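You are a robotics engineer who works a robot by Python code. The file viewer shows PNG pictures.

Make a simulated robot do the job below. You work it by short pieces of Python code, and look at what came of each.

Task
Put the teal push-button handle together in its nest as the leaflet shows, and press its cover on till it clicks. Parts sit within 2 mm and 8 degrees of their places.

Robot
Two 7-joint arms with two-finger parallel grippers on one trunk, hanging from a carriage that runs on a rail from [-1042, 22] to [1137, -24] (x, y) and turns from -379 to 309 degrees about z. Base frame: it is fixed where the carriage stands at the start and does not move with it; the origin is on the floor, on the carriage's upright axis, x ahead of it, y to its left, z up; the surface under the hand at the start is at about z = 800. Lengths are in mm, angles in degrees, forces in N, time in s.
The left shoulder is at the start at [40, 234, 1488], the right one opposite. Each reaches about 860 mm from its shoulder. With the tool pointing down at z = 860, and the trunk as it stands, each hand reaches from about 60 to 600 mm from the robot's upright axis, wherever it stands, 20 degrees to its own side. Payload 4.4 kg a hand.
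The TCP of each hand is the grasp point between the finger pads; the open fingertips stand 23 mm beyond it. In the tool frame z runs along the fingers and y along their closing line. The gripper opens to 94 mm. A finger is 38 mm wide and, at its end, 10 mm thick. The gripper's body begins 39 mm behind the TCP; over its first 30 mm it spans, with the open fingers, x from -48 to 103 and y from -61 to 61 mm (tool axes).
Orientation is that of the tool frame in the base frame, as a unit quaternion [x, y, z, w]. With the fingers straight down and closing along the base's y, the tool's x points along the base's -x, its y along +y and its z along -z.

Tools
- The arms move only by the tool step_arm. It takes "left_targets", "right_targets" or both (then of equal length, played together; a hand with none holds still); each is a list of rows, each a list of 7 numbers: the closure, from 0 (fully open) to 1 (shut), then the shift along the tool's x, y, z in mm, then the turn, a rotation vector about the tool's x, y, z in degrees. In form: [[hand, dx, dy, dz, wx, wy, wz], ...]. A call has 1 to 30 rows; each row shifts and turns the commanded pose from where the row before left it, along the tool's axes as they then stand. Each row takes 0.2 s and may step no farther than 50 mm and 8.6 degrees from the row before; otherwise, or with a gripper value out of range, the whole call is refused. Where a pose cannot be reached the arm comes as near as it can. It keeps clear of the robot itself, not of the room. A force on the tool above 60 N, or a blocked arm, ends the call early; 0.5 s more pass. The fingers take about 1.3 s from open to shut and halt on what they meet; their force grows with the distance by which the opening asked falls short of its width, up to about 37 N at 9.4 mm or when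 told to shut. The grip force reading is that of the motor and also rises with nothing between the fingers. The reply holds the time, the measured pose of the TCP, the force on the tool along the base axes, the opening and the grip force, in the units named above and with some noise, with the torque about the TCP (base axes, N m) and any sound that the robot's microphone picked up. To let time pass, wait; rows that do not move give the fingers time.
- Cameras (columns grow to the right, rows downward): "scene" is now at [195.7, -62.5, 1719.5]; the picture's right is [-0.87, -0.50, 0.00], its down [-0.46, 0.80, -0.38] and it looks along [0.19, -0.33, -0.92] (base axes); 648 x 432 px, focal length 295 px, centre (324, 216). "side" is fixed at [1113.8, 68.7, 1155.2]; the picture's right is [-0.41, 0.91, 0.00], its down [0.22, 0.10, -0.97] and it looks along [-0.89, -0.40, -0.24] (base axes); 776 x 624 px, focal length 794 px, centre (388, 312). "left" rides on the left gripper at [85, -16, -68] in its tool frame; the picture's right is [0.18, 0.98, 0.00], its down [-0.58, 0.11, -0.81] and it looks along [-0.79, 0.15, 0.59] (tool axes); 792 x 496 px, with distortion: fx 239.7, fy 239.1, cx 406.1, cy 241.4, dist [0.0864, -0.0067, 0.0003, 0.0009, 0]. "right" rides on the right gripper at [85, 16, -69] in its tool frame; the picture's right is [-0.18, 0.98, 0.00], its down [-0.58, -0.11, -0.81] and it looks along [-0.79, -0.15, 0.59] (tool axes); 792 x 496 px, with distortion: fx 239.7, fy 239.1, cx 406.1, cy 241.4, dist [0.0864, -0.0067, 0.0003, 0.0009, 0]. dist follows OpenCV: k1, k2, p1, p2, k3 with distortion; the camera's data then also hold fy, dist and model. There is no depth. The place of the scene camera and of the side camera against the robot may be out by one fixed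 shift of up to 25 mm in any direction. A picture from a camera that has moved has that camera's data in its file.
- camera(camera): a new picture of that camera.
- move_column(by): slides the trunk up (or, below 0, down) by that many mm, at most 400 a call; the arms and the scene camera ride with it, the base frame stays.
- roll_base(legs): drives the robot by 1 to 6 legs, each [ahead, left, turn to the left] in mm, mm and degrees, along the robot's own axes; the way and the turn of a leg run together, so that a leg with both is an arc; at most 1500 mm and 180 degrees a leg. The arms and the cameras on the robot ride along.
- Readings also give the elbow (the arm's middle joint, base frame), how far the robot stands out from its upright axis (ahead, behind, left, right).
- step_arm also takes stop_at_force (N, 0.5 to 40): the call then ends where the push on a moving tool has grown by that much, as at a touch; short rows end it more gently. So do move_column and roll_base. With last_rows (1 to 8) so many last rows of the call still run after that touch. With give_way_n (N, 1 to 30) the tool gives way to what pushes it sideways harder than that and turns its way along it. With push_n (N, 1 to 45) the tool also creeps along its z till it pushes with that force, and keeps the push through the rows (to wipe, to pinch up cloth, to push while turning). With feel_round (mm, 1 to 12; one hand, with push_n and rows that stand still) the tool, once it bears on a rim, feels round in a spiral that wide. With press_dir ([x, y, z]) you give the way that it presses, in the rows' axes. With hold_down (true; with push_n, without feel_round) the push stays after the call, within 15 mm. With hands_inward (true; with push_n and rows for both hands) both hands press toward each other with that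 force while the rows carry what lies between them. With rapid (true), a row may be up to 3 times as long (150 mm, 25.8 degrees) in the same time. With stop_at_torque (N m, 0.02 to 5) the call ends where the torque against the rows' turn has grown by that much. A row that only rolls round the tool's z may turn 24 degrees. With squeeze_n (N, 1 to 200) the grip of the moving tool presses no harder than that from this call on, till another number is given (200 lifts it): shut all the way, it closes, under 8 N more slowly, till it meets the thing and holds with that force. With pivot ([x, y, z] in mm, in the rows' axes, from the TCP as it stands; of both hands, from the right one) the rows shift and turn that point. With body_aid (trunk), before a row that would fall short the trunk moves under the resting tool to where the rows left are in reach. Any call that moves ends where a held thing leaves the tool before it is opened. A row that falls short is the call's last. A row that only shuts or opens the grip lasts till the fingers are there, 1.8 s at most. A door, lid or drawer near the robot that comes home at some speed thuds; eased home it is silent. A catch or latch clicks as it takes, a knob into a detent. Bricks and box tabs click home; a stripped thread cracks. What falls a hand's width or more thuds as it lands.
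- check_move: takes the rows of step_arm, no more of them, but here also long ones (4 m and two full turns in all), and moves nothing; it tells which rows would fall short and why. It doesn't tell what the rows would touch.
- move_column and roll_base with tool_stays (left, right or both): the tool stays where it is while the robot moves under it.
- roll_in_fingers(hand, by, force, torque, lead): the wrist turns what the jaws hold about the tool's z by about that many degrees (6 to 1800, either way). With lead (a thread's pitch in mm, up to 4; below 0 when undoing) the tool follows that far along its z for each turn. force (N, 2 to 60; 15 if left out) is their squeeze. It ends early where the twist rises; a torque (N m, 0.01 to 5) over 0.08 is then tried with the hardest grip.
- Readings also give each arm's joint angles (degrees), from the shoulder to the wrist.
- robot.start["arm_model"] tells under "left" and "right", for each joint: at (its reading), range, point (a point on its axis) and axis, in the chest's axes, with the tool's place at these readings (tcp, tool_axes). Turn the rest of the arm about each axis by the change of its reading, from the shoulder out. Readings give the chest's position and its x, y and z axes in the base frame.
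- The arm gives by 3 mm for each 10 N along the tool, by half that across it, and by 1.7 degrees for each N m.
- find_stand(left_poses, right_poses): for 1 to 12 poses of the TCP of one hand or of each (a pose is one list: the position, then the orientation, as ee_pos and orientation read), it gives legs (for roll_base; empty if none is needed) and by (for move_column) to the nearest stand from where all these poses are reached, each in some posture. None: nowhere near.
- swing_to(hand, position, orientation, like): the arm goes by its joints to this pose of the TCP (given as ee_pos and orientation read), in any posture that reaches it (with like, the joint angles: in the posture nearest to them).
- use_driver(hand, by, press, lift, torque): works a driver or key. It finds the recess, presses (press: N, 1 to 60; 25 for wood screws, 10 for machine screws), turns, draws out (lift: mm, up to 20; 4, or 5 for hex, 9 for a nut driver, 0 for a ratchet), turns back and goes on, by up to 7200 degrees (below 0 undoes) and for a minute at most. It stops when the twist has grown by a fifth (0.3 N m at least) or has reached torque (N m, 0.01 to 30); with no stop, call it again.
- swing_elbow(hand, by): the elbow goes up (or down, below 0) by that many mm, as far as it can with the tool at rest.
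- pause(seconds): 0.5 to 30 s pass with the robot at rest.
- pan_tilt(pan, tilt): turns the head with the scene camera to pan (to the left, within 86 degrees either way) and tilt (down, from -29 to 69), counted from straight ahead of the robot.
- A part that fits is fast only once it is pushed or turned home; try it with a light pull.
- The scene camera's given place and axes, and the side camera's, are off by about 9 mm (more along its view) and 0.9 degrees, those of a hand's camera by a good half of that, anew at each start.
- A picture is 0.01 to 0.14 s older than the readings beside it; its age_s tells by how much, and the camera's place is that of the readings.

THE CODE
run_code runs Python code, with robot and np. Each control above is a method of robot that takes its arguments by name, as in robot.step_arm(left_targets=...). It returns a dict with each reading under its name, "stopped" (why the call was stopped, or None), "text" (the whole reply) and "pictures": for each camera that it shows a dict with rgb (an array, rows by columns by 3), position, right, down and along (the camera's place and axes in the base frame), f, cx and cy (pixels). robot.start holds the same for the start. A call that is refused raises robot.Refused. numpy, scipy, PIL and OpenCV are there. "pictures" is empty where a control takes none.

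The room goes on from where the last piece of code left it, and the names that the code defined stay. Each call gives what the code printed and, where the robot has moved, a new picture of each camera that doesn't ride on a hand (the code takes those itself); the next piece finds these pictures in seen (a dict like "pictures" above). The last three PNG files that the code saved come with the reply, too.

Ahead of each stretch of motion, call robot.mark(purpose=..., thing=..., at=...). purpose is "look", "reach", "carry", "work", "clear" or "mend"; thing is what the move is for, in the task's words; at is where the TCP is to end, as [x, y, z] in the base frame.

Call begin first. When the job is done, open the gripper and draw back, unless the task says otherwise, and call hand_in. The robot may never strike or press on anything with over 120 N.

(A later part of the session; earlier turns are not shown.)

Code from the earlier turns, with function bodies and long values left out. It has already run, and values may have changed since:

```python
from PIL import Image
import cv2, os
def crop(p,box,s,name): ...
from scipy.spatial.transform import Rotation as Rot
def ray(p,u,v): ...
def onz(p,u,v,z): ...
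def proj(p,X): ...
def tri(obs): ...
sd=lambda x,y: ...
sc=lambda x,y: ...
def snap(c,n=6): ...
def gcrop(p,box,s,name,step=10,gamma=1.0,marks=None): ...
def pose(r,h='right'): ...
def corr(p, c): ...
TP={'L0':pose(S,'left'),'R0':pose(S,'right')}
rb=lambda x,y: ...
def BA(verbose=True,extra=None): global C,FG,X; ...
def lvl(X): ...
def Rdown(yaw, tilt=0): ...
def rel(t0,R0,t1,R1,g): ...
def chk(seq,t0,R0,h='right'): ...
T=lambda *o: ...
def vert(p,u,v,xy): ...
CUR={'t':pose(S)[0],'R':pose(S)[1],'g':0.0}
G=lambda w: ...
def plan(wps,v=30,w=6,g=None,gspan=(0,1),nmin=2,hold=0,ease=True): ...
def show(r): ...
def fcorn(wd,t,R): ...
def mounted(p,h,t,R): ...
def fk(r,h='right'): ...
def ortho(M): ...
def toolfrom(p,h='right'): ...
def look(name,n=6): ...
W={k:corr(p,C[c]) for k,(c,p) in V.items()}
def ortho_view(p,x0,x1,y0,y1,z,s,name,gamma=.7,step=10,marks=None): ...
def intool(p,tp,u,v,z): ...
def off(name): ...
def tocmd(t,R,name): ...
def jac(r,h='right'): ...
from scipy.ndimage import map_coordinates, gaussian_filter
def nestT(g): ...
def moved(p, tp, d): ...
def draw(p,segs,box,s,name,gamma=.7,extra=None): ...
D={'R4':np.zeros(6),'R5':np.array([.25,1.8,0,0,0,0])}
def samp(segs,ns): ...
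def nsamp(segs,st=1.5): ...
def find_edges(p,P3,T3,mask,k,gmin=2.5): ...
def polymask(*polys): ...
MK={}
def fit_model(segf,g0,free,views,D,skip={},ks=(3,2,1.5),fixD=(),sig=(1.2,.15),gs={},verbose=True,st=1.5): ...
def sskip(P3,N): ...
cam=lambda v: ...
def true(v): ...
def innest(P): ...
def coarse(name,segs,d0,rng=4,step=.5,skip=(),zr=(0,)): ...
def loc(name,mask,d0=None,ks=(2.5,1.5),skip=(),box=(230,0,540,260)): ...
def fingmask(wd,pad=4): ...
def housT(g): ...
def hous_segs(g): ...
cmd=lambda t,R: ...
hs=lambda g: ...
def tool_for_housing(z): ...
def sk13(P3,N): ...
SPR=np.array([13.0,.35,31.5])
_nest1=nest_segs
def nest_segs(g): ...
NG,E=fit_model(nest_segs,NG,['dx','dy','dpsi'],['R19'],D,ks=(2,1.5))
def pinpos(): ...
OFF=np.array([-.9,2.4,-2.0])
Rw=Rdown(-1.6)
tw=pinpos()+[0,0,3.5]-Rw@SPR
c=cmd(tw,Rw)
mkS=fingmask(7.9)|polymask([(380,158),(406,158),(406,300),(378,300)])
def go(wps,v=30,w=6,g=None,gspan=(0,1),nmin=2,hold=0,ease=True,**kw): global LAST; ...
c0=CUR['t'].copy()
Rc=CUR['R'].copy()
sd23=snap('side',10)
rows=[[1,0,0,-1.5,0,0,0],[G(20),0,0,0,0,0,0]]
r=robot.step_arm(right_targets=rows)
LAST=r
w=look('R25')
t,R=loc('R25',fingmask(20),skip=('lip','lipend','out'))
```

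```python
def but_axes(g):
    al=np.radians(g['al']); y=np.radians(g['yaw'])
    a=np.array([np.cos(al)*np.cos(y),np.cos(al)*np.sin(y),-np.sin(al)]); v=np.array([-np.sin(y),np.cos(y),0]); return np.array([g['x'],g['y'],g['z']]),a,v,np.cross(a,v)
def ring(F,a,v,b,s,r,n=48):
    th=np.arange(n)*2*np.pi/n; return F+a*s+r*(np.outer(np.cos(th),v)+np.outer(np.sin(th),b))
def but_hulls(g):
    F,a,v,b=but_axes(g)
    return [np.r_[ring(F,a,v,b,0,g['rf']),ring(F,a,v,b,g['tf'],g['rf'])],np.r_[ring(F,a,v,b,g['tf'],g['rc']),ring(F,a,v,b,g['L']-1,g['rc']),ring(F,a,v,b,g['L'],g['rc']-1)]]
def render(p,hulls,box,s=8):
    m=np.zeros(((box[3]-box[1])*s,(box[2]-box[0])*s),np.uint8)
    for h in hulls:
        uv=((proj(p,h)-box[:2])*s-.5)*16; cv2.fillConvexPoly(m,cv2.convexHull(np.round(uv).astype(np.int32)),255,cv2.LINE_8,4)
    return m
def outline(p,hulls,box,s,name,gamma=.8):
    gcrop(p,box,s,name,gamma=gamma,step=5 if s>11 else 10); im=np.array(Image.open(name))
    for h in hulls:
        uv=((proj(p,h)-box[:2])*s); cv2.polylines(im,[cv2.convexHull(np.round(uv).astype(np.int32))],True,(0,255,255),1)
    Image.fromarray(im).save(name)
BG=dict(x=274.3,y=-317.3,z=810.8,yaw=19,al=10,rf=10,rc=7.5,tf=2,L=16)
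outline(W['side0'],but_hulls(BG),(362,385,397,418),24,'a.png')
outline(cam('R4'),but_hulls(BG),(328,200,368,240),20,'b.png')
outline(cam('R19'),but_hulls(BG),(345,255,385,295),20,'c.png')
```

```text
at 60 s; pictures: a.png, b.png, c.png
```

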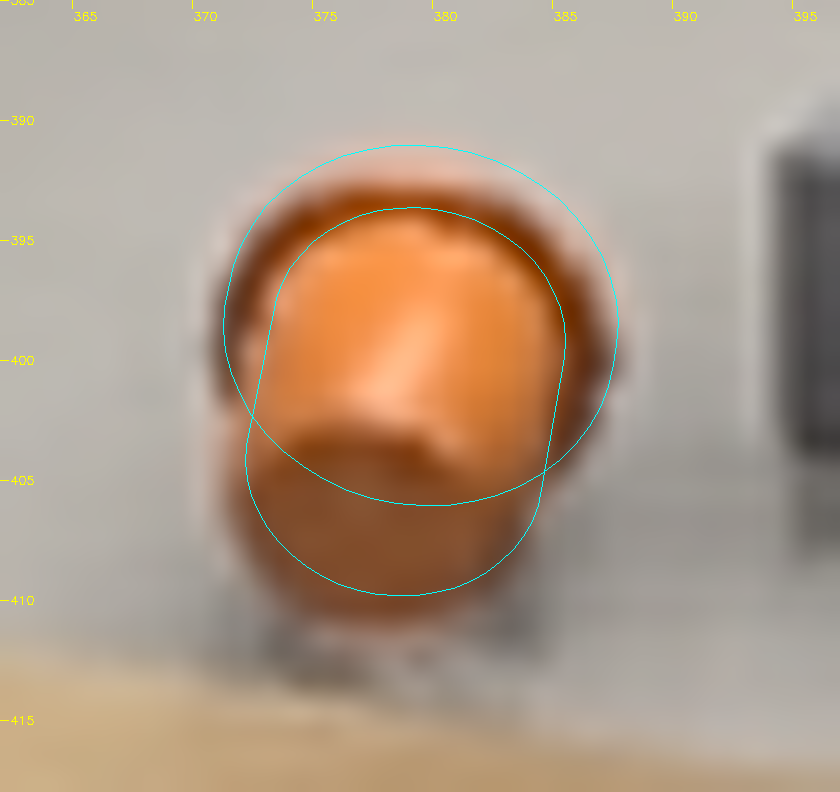

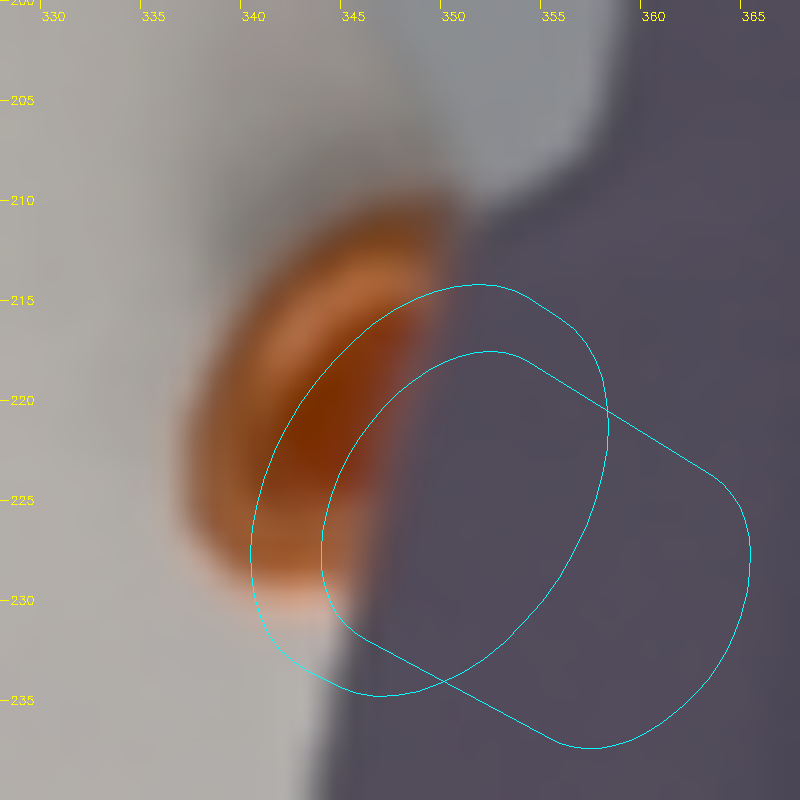

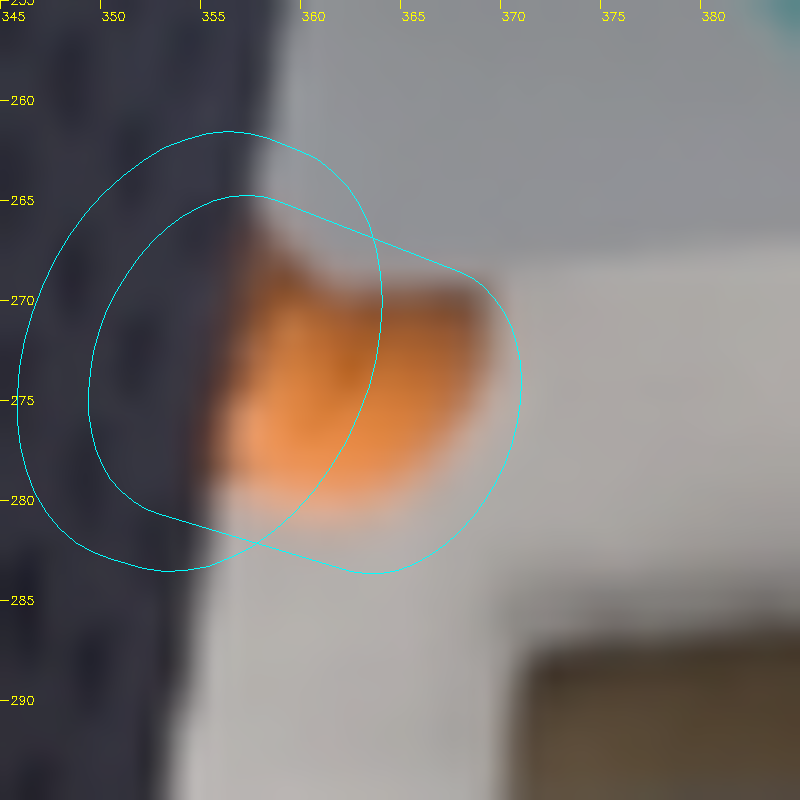

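```python
from scipy.optimize import minimize
def orange(p,box):
    a=p['rgb'][box[1]:box[3],box[0]:box[2]].astype(float); return (a[...,0]-a[...,2])
def fit_but(g0,free,views,gs={},verbose=True):
    data=[]
    for p,box,valid,sg,wt in views:
        a=p['rgb'][box[1]:box[3],box[0]:box[2]].astype(float); o=(a[...,0]-a[...,2])/(a.sum(2)+30)
        bg=np.median(o[valid&(o<.08)]); o=np.clip((o-bg)/.25,0,1); data.append(o)
    def res(x):
        g=dict(g0); g.update(zip(free,x)); h=but_hulls(g); r=[]
        for (p,box,valid,sg,wt),o in zip(views,data):
            m=render(p,h,box,6).astype('f4')/255; m=cv2.resize(m,o.shape[::-1],interpolation=cv2.INTER_AREA); m=gaussian_filter(m,sg)
            r.append((m-o)[valid]*wt)
        r.append(np.array([(g[n]-g0[n])/gs.get(n,10)*.3 for n in free]))
        return np.concatenate(r)
    x=np.array([g0[n] for n in free],float)
    st=np.array([1.5 if n in('yaw','al') else .25 for n in free])
    for it in range(12):
        r0=res(x); J=np.array([(res(x+st*e)-res(x-st*e))/2 for e in np.eye(len(x))]).T
        dx=np.linalg.lstsq(np.r_[J,.03*np.eye(len(x))],np.r_[-r0,np.zeros(len(x))],rcond=None)[0]; x=x+np.clip(dx,-8,8)*st*.8
    g=dict(g0); g.update(zip(free,x))
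    if verbose: print({n:round(float(g[n]),2) for n in g},round(float((res(x)**2).sum()),1))
    return g
def vw(p,box,mask=None,sg=.6,wt=1):
    valid=np.ones((box[3]-box[1],box[2]-box[0]),bool) if mask is None else mask[box[1]:box[3],box[0]:box[2]]==0
    return (p,box,valid,sg,wt)
vs=[vw(W['side0'],(366,388,392,412)),vw(cam('R4'),(330,203,360,236),fingmask(5.2,1),.8),vw(cam('R19'),(350,270,378,285),fingmask(50,1),.8),vw(W['scene0'],(330,231,346,244),None,.7,.7)]
BG.update(x=270,y=-319,z=809.5)
BG=fit_but(BG,['x','y','z','yaw','rf','rc','L'],vs)
outline(W['side0'],but_hulls(BG),(362,385,397,418),24,'a.png')
outline(cam('R4'),but_hulls(BG),(328,200,368,240),20,'b.png')
outline(cam('R19'),but_hulls(BG),(345,255,385,295),20,'c.png')
```

```text
{'x': 270.74, 'y': -319.35, 'z': 808.45, 'yaw': 17.93, 'al': 10.0, 'rf': 9.87, 'rc': 7.62, 'tf': 2.0, 'L': 18.52} 4.0
at 60 s; pictures: a.png, b.png, c.png
```

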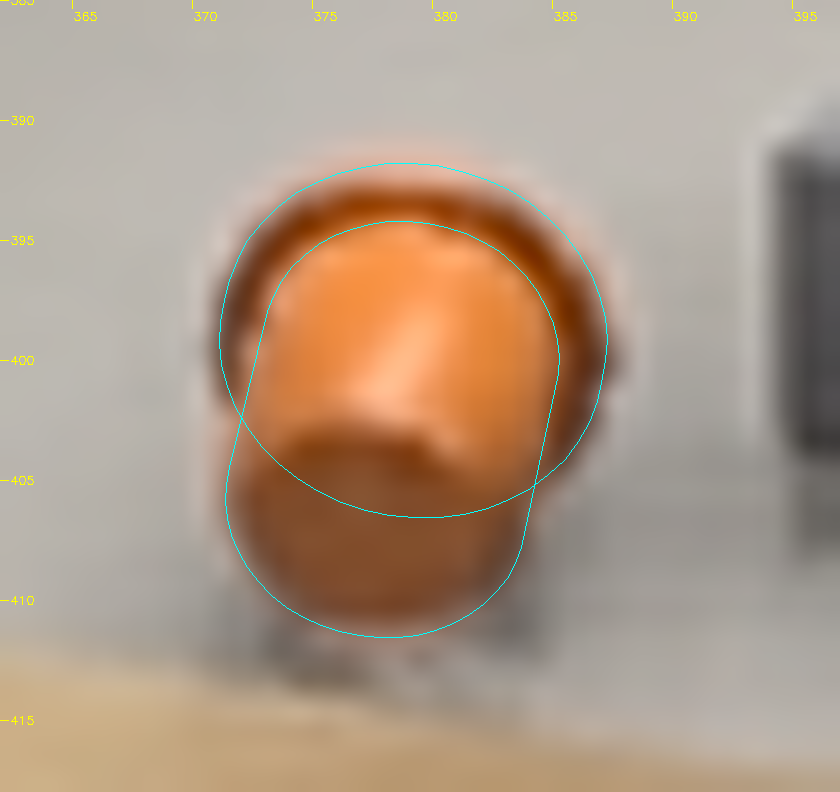

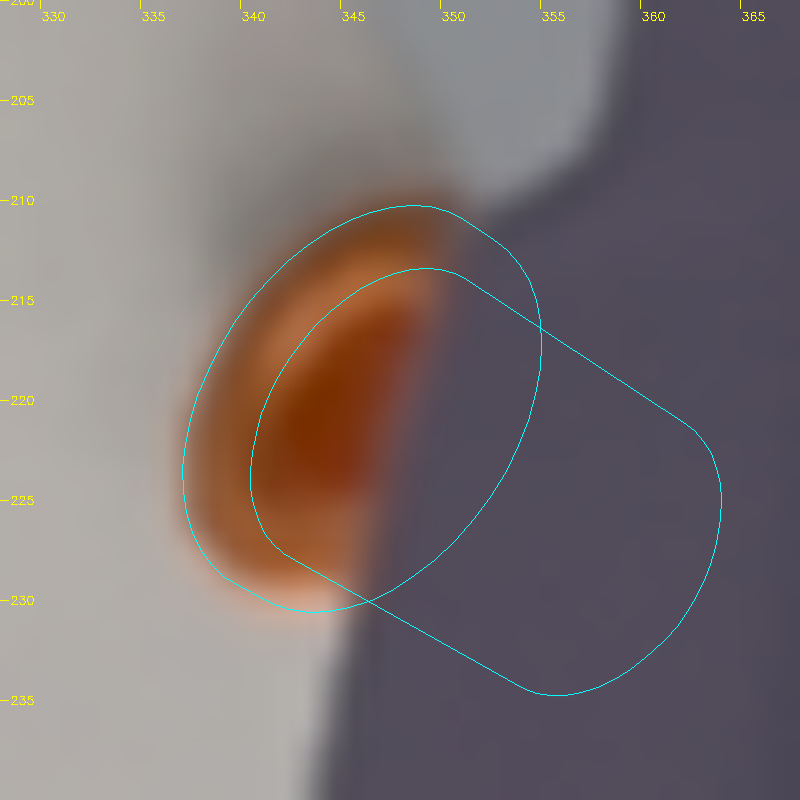

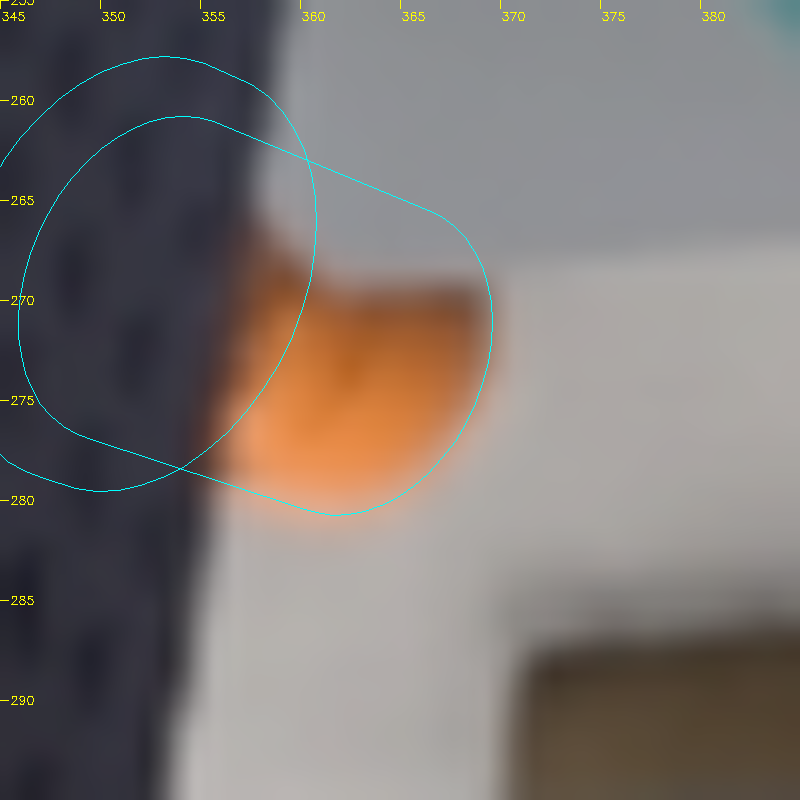

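```python
print('table',vert(W['side0'],470.3,416.3,(262.5,-204.9)),vert(W['side0'],470.3,403.6,(262.5,-204.9)),vert(W['side0'],252,508,X['board c1'][:2]),vert(W['side0'],251.5,492.5,X['board c1'][:2]))
def Rtilt(yaw,th):
    y=np.radians(yaw); th=np.radians(th); u=np.array([np.cos(y),np.sin(y),0]); v=np.array([-np.sin(y),np.cos(y),0]); z=np.array([0,0,1.])
    return np.c_[-np.cos(th)*u+np.sin(th)*z,v,-np.sin(th)*u-np.cos(th)*z]
def but_grasp(g,th,ac,zt,hA=1.5):
    F,a,v,b=but_axes(g); Pc=F+a*ac; s=(Pc[2]-zt-hA)/np.sin(np.radians(th)); R=Rtilt(g['yaw'],th)
    return Pc-R@np.array([-19+s,.35,23]),R
BG['al']=8.4
tb,Rb=but_grasp(BG,48,10.3,799.5); print(tb)
OFF=np.array([-1.0,1.3,-2.2]); QO=Rot.from_rotvec(np.radians([-.1,.1,.1])).as_matrix()
c=cmd(tb+[0,0,24],Rb)
seq=[(CUR['t']+[0,0,18],CUR['R']),((205,-262,890),Rtilt(4,14)),((268,-295,880),Rtilt(14,38)),c]
chk(seq+[cmd(tb,Rb),((300,-345,840),Rtilt(18,-26))],CUR['t'],CUR['R'])
robot.mark(purpose='reach',thing='button',at=(tb-OFF).round(1).tolist())
r=go(seq,v=24,w=6.5,g=G(30),gspan=(.2,.6))
w=look('R26')
outline(w,but_hulls(BG),(340,120,470,250),8,'a.png')
```

```text
table [ 262.41 -204.62  801.35] [ 262.55 -205.06  817.31] [ 556.58 -316.05  800.23] [ 556.5  -315.94  815.68]
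[ 289.8  -313.54  830.51]
every row is in reach
t 62.7 pos [ 291.7 -313.6  856.7] cmd [ 290.8  -314.84  856.71] rot err [ 0.06 -0.2   0.26] F [-0.2, 0.1, -0.4] M [0.0, 0.02, 0.0] w 29.9 gf 0.0 stopped None
   joints [18.9, 26.9, -53.5, 59.9, 46.0, -103.4, 8.6] chest [0.6, 0.3, 1488.0] {"right joints allow a turn about the tool's z of": [210.0, -190.0]}
R26 true [ 291.92 -314.89  855.37] true-cmd [ 1.11 -0.05 -1.34] rot [ 0.1  -0.19  0.18]
at 63 s; pictures: scene, side, R26.png, a.png
```

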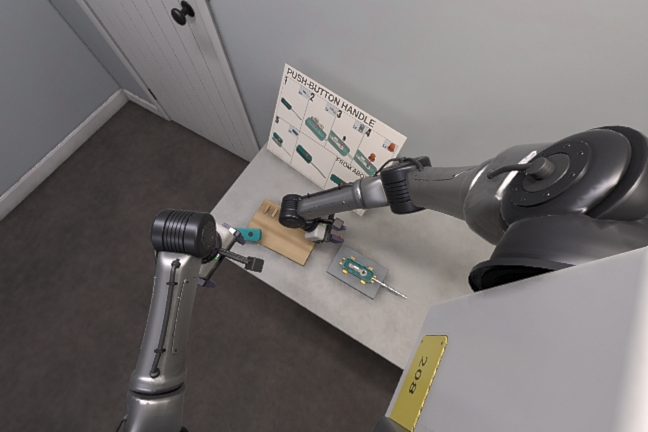

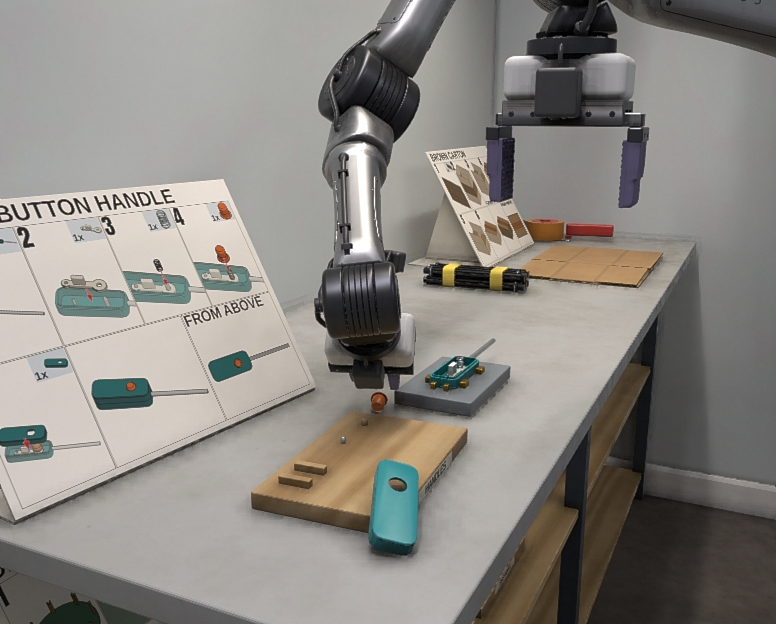

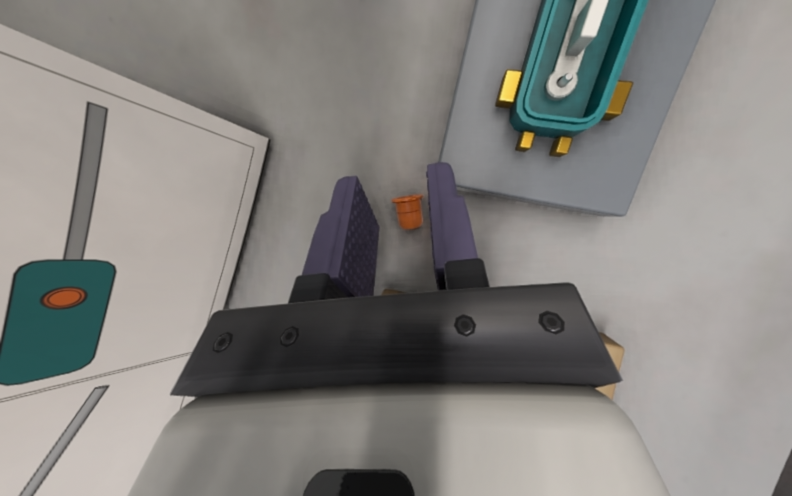

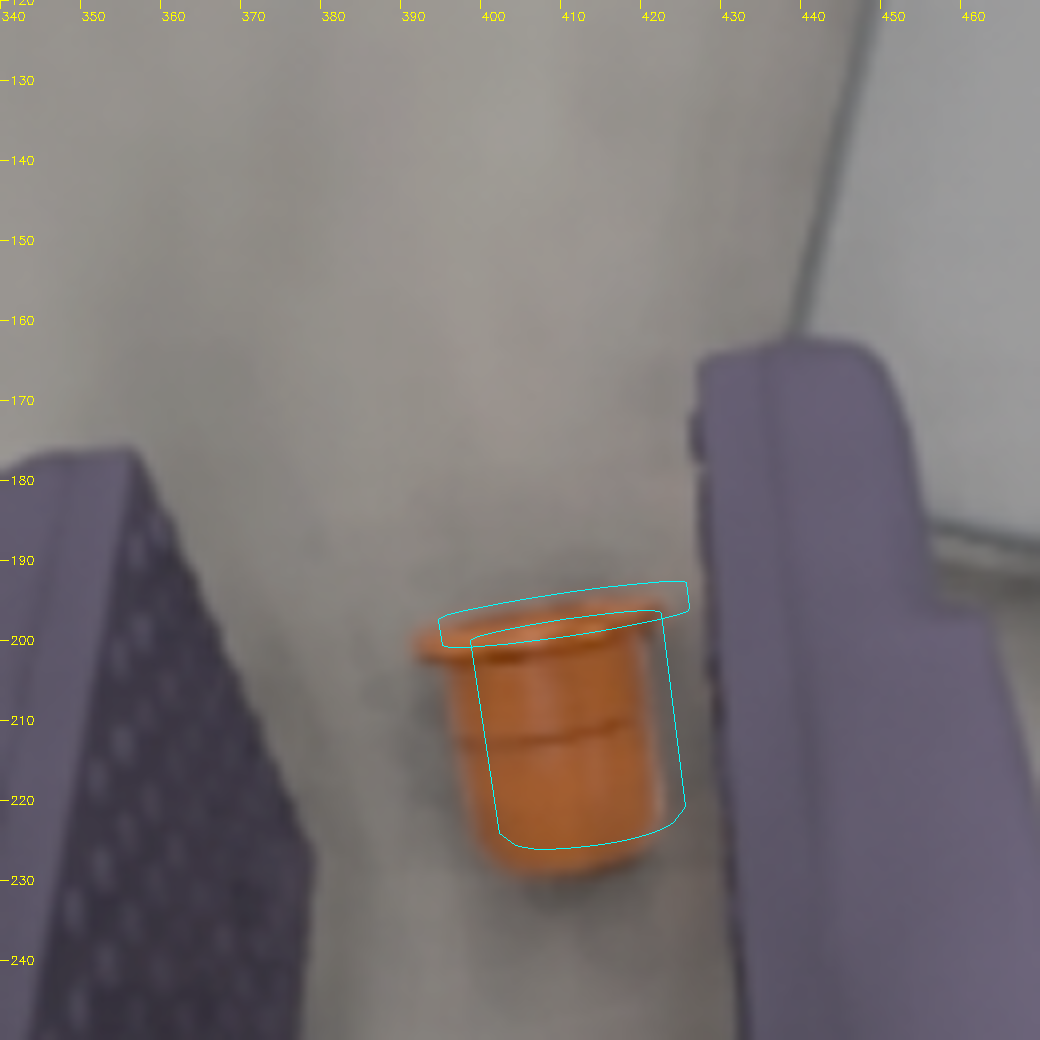

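```python
NG.update(dx=0,dy=-.4,dpsi=0)
t,R=loc('R26',fingmask(30),skip=('lip','lipend','out','blkend','blkend2'),box=(400,0,740,240))
vs2=[vw(cam('R26'),(386,188,426,236),fingmask(30,1),.8,1.5)]+vs
BG=fit_but(BG,['x','y','z','yaw','rf','rc','L','tf'],vs2,gs={'tf':1})
outline(cam('R26'),but_hulls(BG),(380,185,435,240),18,'a.png')
sd26=snap('side',8); gcrop(sd26,(310,330,430,450),9,'b.png',gamma=.7)
print('hand side px',proj(W['side0'],fcorn(30,t,R)))
```

```text
{}
R26 144 med 0.11 [-0.71  1.88 -0.24  0.12  0.28 -0.12] [ 291.21 -313.01  855.13]
  true-cmd [ 0.41  1.83 -1.58] true-read [-0.49  0.59 -1.57] rot vs nest [-6.53 47.68 18.46]
{'x': 271.13, 'y': -319.11, 'z': 808.03, 'yaw': 17.93, 'al': 8.4, 'rf': 9.97, 'rc': 7.74, 'tf': 2.39, 'L': 19.78} 31.0
hand side px [[366.92 361.48]
 [392.84 362.28]
 [364.41 389.35]
 [390.79 390.26]]
at 63 s; pictures: fit.png, a.png, b.png
```

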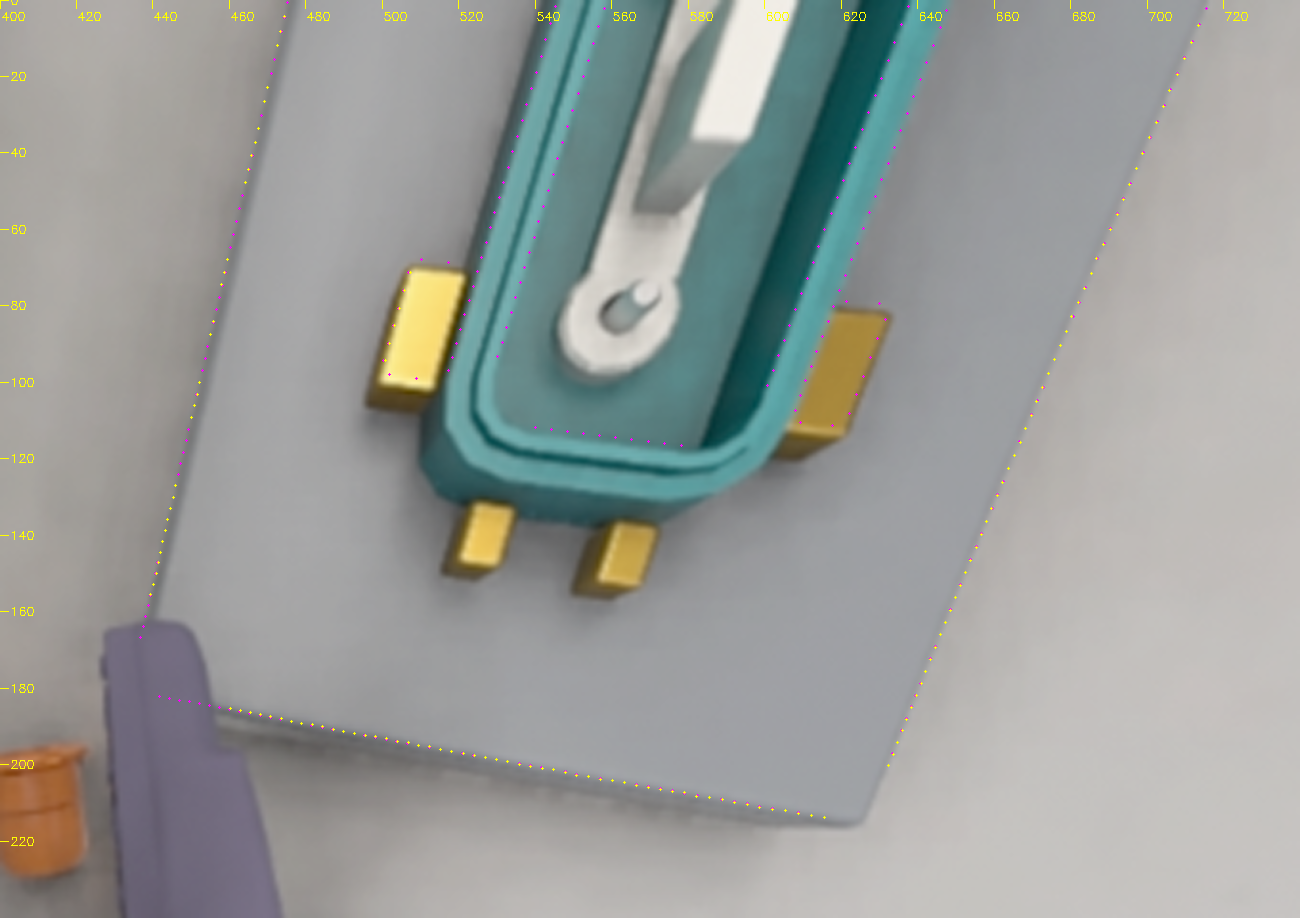

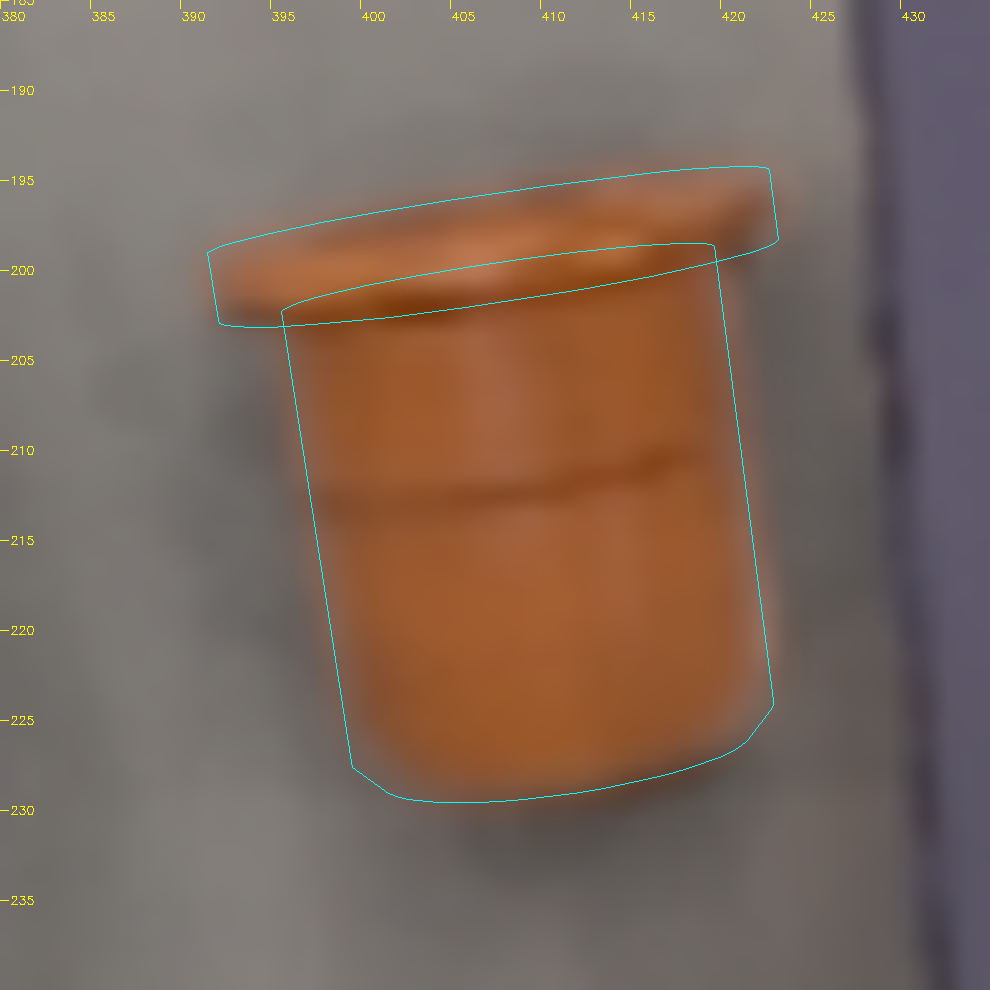

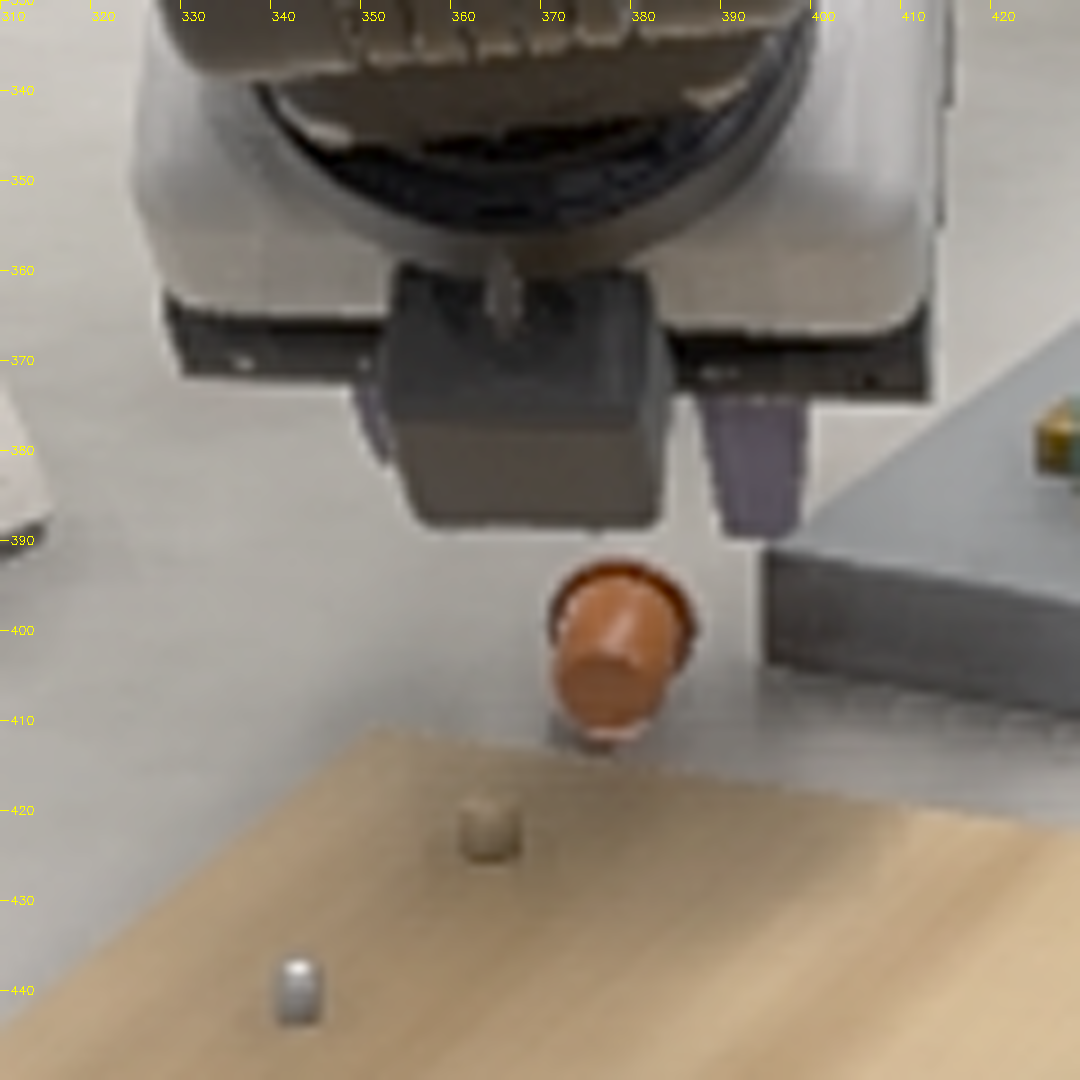

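```python
print(vert(W['side0'],394.7,404,(260.3,-304.2)),vert(W['side0'],394.7,391.3,(260.3,-304.2)),vert(W['side0'],377.5,411.5,(289.5,-313.2)))
BG2=dict(BG); BG2.update(z=809.8,al=7.7)
BG2=fit_but(BG2,['x','y','yaw','rf','rc','L','tf'],vs2[:1],gs={'tf':1})
tb,Rb=but_grasp(BG2,48,10.8,800.2); t,R=true('R26'); print(tb,tb-t)
Rc=Rb@R.T@CUR['R']; ct=CUR['t']+(tb-t)
r=go([(ct+[0,0,12],Rc),(ct,Rc)],v=4,g=G(24),ease=False,stop_at_force=3)
w=look('R27')
t,R=loc('R27',fingmask(24),skip=('lip','lipend','out','blkend','blkend2'),box=(400,0,740,240))
print('hand - target',t-tb)
outline(cam('R27'),but_hulls(BG2),(355,160,455,260),11,'a.png')
```

```text
[ 259.93 -303.34  800.42] [ 259.96 -303.42  817.03] [ 289.47 -313.14  799.46]
{'x': 271.12, 'y': -318.83, 'z': 809.8, 'yaw': 18.04, 'al': 7.7, 'rf': 9.58, 'rc': 7.71, 'tf': 2.62, 'L': 19.73} 15.0
[ 291.27 -312.64  831.21] [  0.06   0.38 -23.92]
t 64.4 pos [ 291.  -314.2  833.9] cmd [ 290.86 -314.47  832.79] rot err [-0.06  0.1   0.03] F [0.0, 0.2, 0.1] M [0.0, 0.0, -0.02] w 23.7 gf 0.0 stopped None
   joints [20.2, 23.4, -54.4, 51.2, 44.5, -99.4, 5.8] chest [0.6, 0.2, 1488.0] {"right joints allow a turn about the tool's z of": [200.0, -180.0]}
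R27 true [ 291.84 -312.89  833.32] true-cmd [0.98 1.57 0.53] rot [ 0.02  0.05 -0.03]
{}
R27 145 med 0.11 [-0.68 -1.05 -0.36  0.07  0.36  0.  ] [ 291.16 -313.94  832.96]
  true-cmd [0.3  0.53 0.16] true-read [ 0.16  0.26 -0.94] rot vs nest [-6.94 48.07 18.35]
hand - target [-0.11 -1.3   1.75]
at 64 s; pictures: scene, side, R27.png, fit.png, a.png
```

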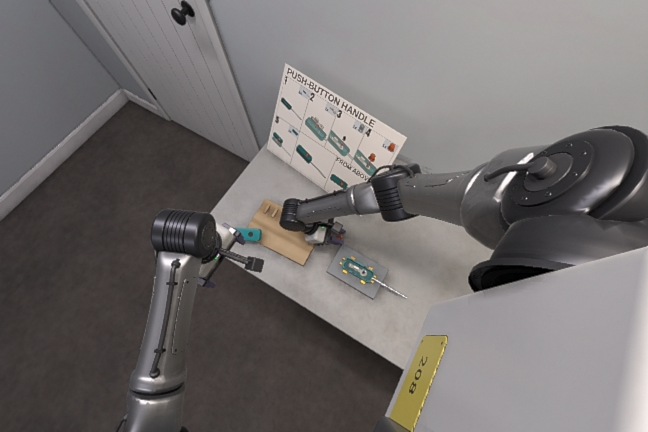

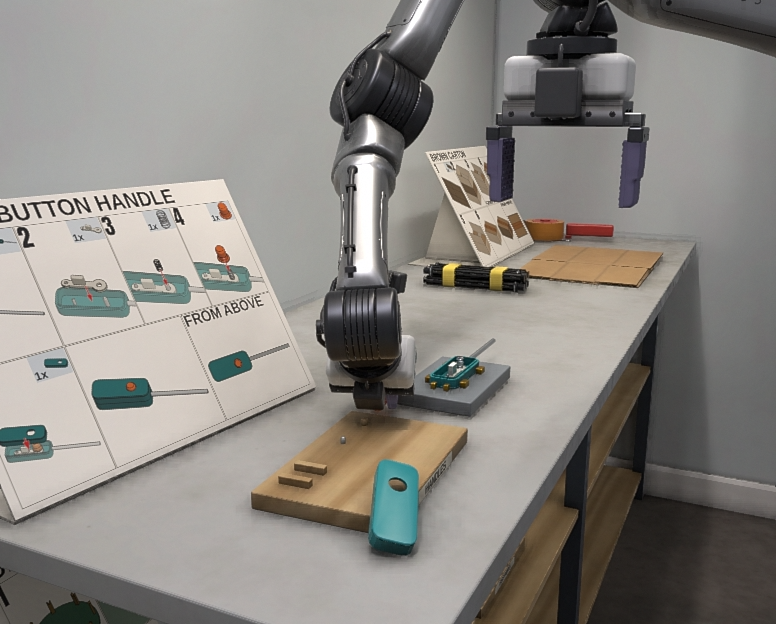

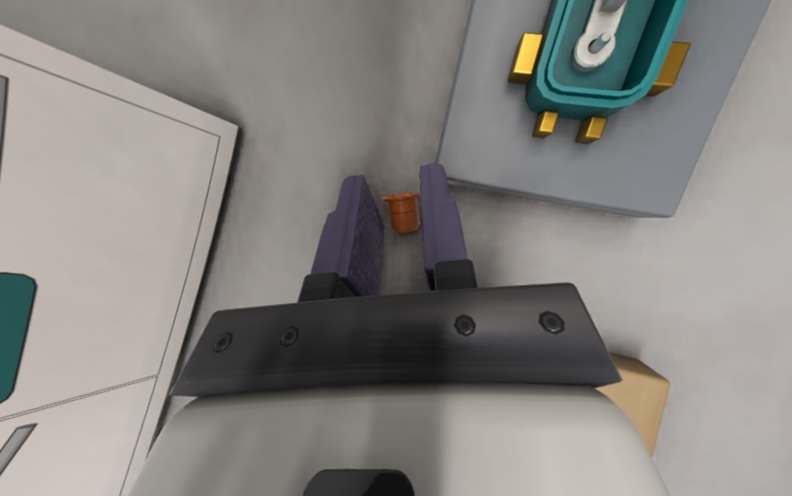

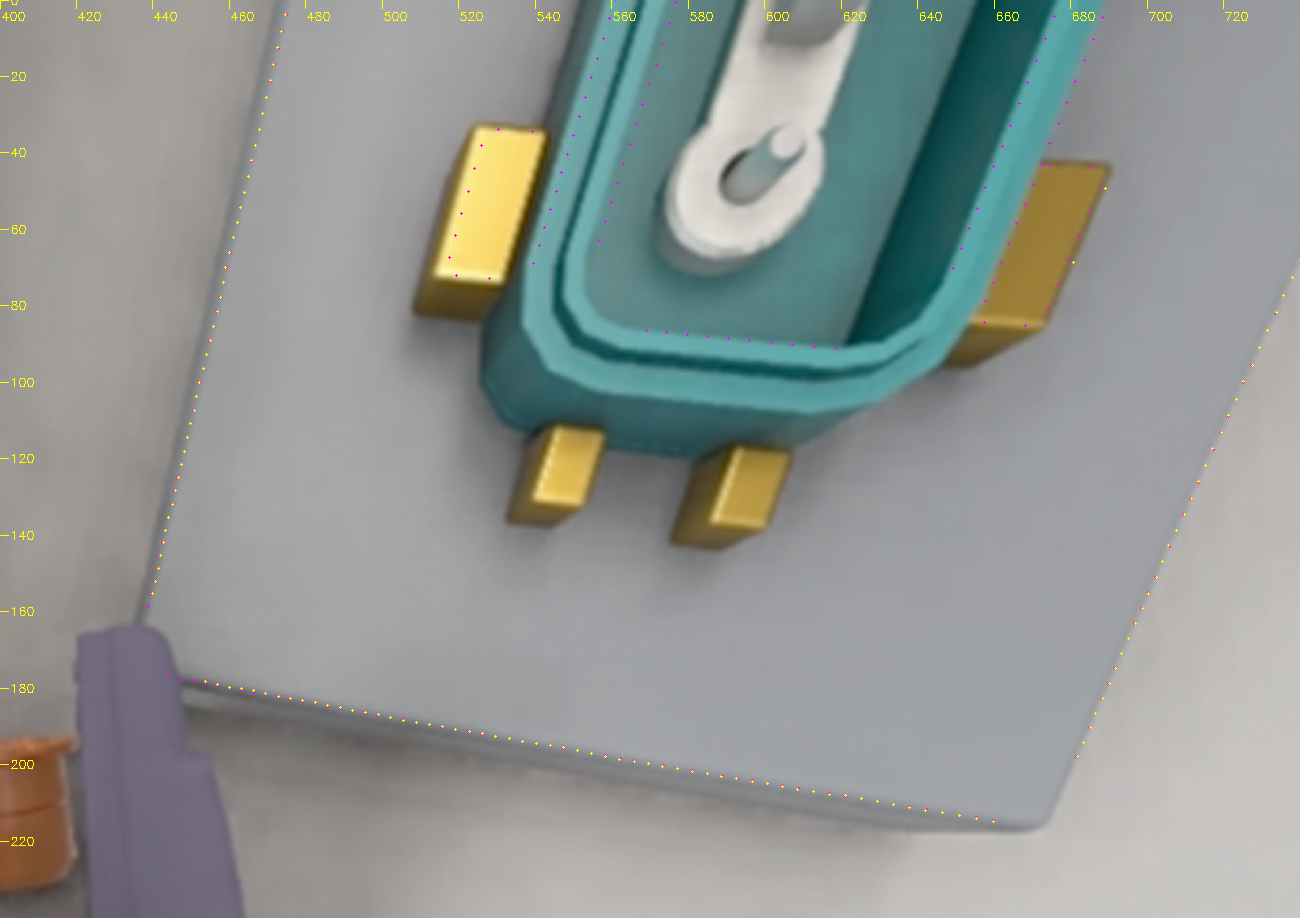

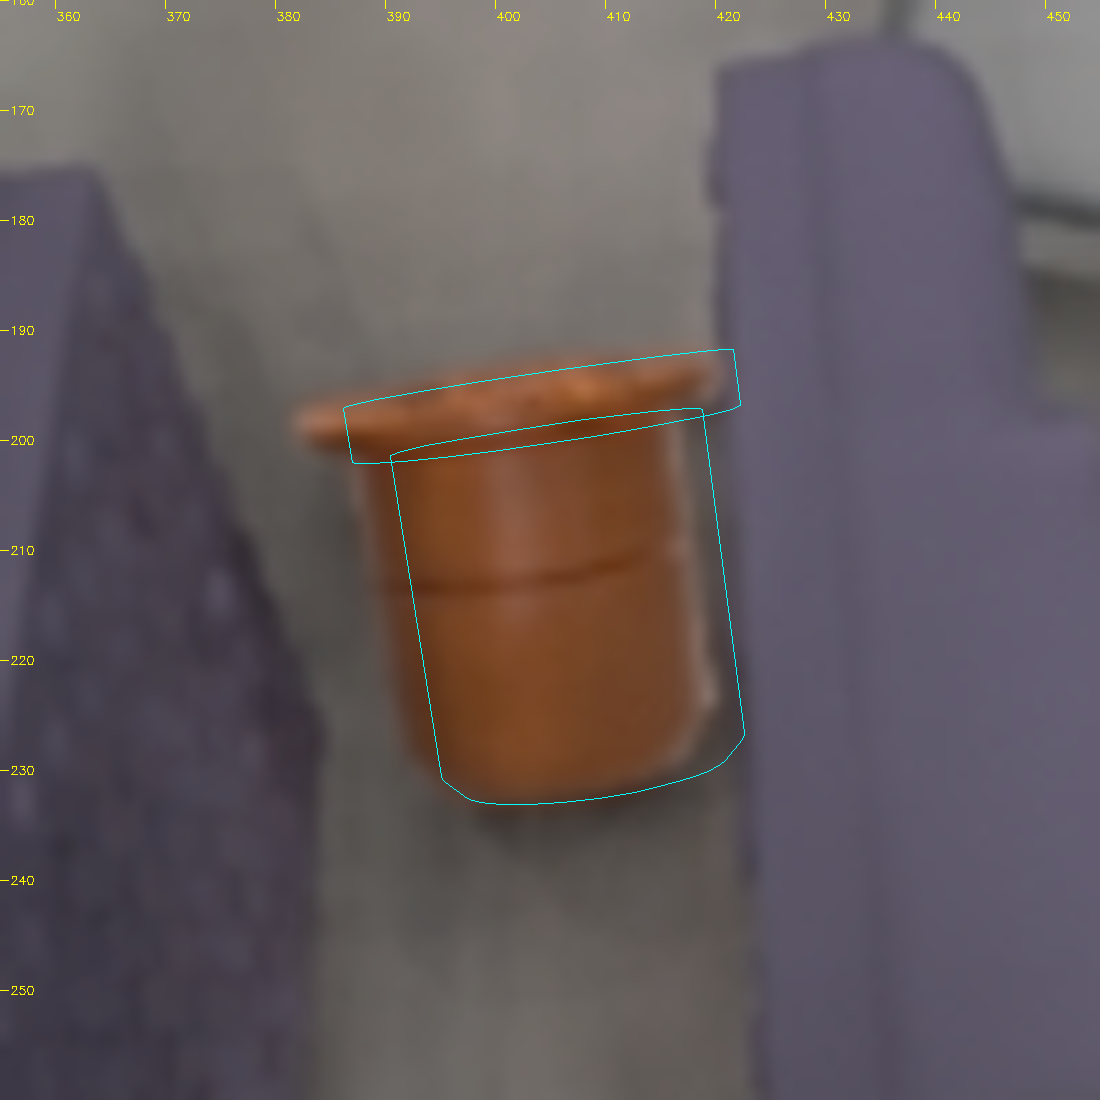

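```python
t,R=loc('R27',fingmask(24),skip=('plateend','blkend2'),box=(400,0,740,240),d0=np.r_[np.array([291.8,-312.6,832.2])-TP['R27'][0],0,.3,0],ks=(3,2,1.5))
BG3=fit_but(dict(BG2,rc=7.6,tf=2.2),['x','y','yaw','rf','L'],[vw(cam('R27'),(378,186,420,238),fingmask(24,0),.8,1.5)])
F,a,v,b=but_axes(BG3); Ft=R.T@(F-t); at=R.T@a; print('flange in tool',Ft,'axis',at,'crossing a',(23-Ft[2])/at[2],'head y',(Ft+at*15)[1])
print('A corner z',(t+R@np.array([-19,0,23]))[2])
outline(cam('R27'),but_hulls(BG3),(355,160,455,260),11,'a.png')
```

```text
{}
R27 158 med 0.12 [-1.89  0.08 -2.28  0.25  0.17 -0.17] [ 289.96 -312.81  831.04]
  true-cmd [-0.91  1.66 -1.75] true-read [-1.04  1.39 -2.86] rot vs nest [-6.73 47.86 18.24]
{'x': 270.37, 'y': -318.79, 'z': 809.8, 'yaw': 17.2, 'al': 7.7, 'rf': 9.79, 'rc': 7.6, 'tf': 2.2, 'L': 19.49} 29.4
flange in tool [-2.14  0.26 29.43] axis [-0.76 -0.01 -0.65] crossing a 9.914349520483016 head y 0.10577316946664289
A corner z 801.5414510642727
at 64 s; pictures: fit.png, a.png
```

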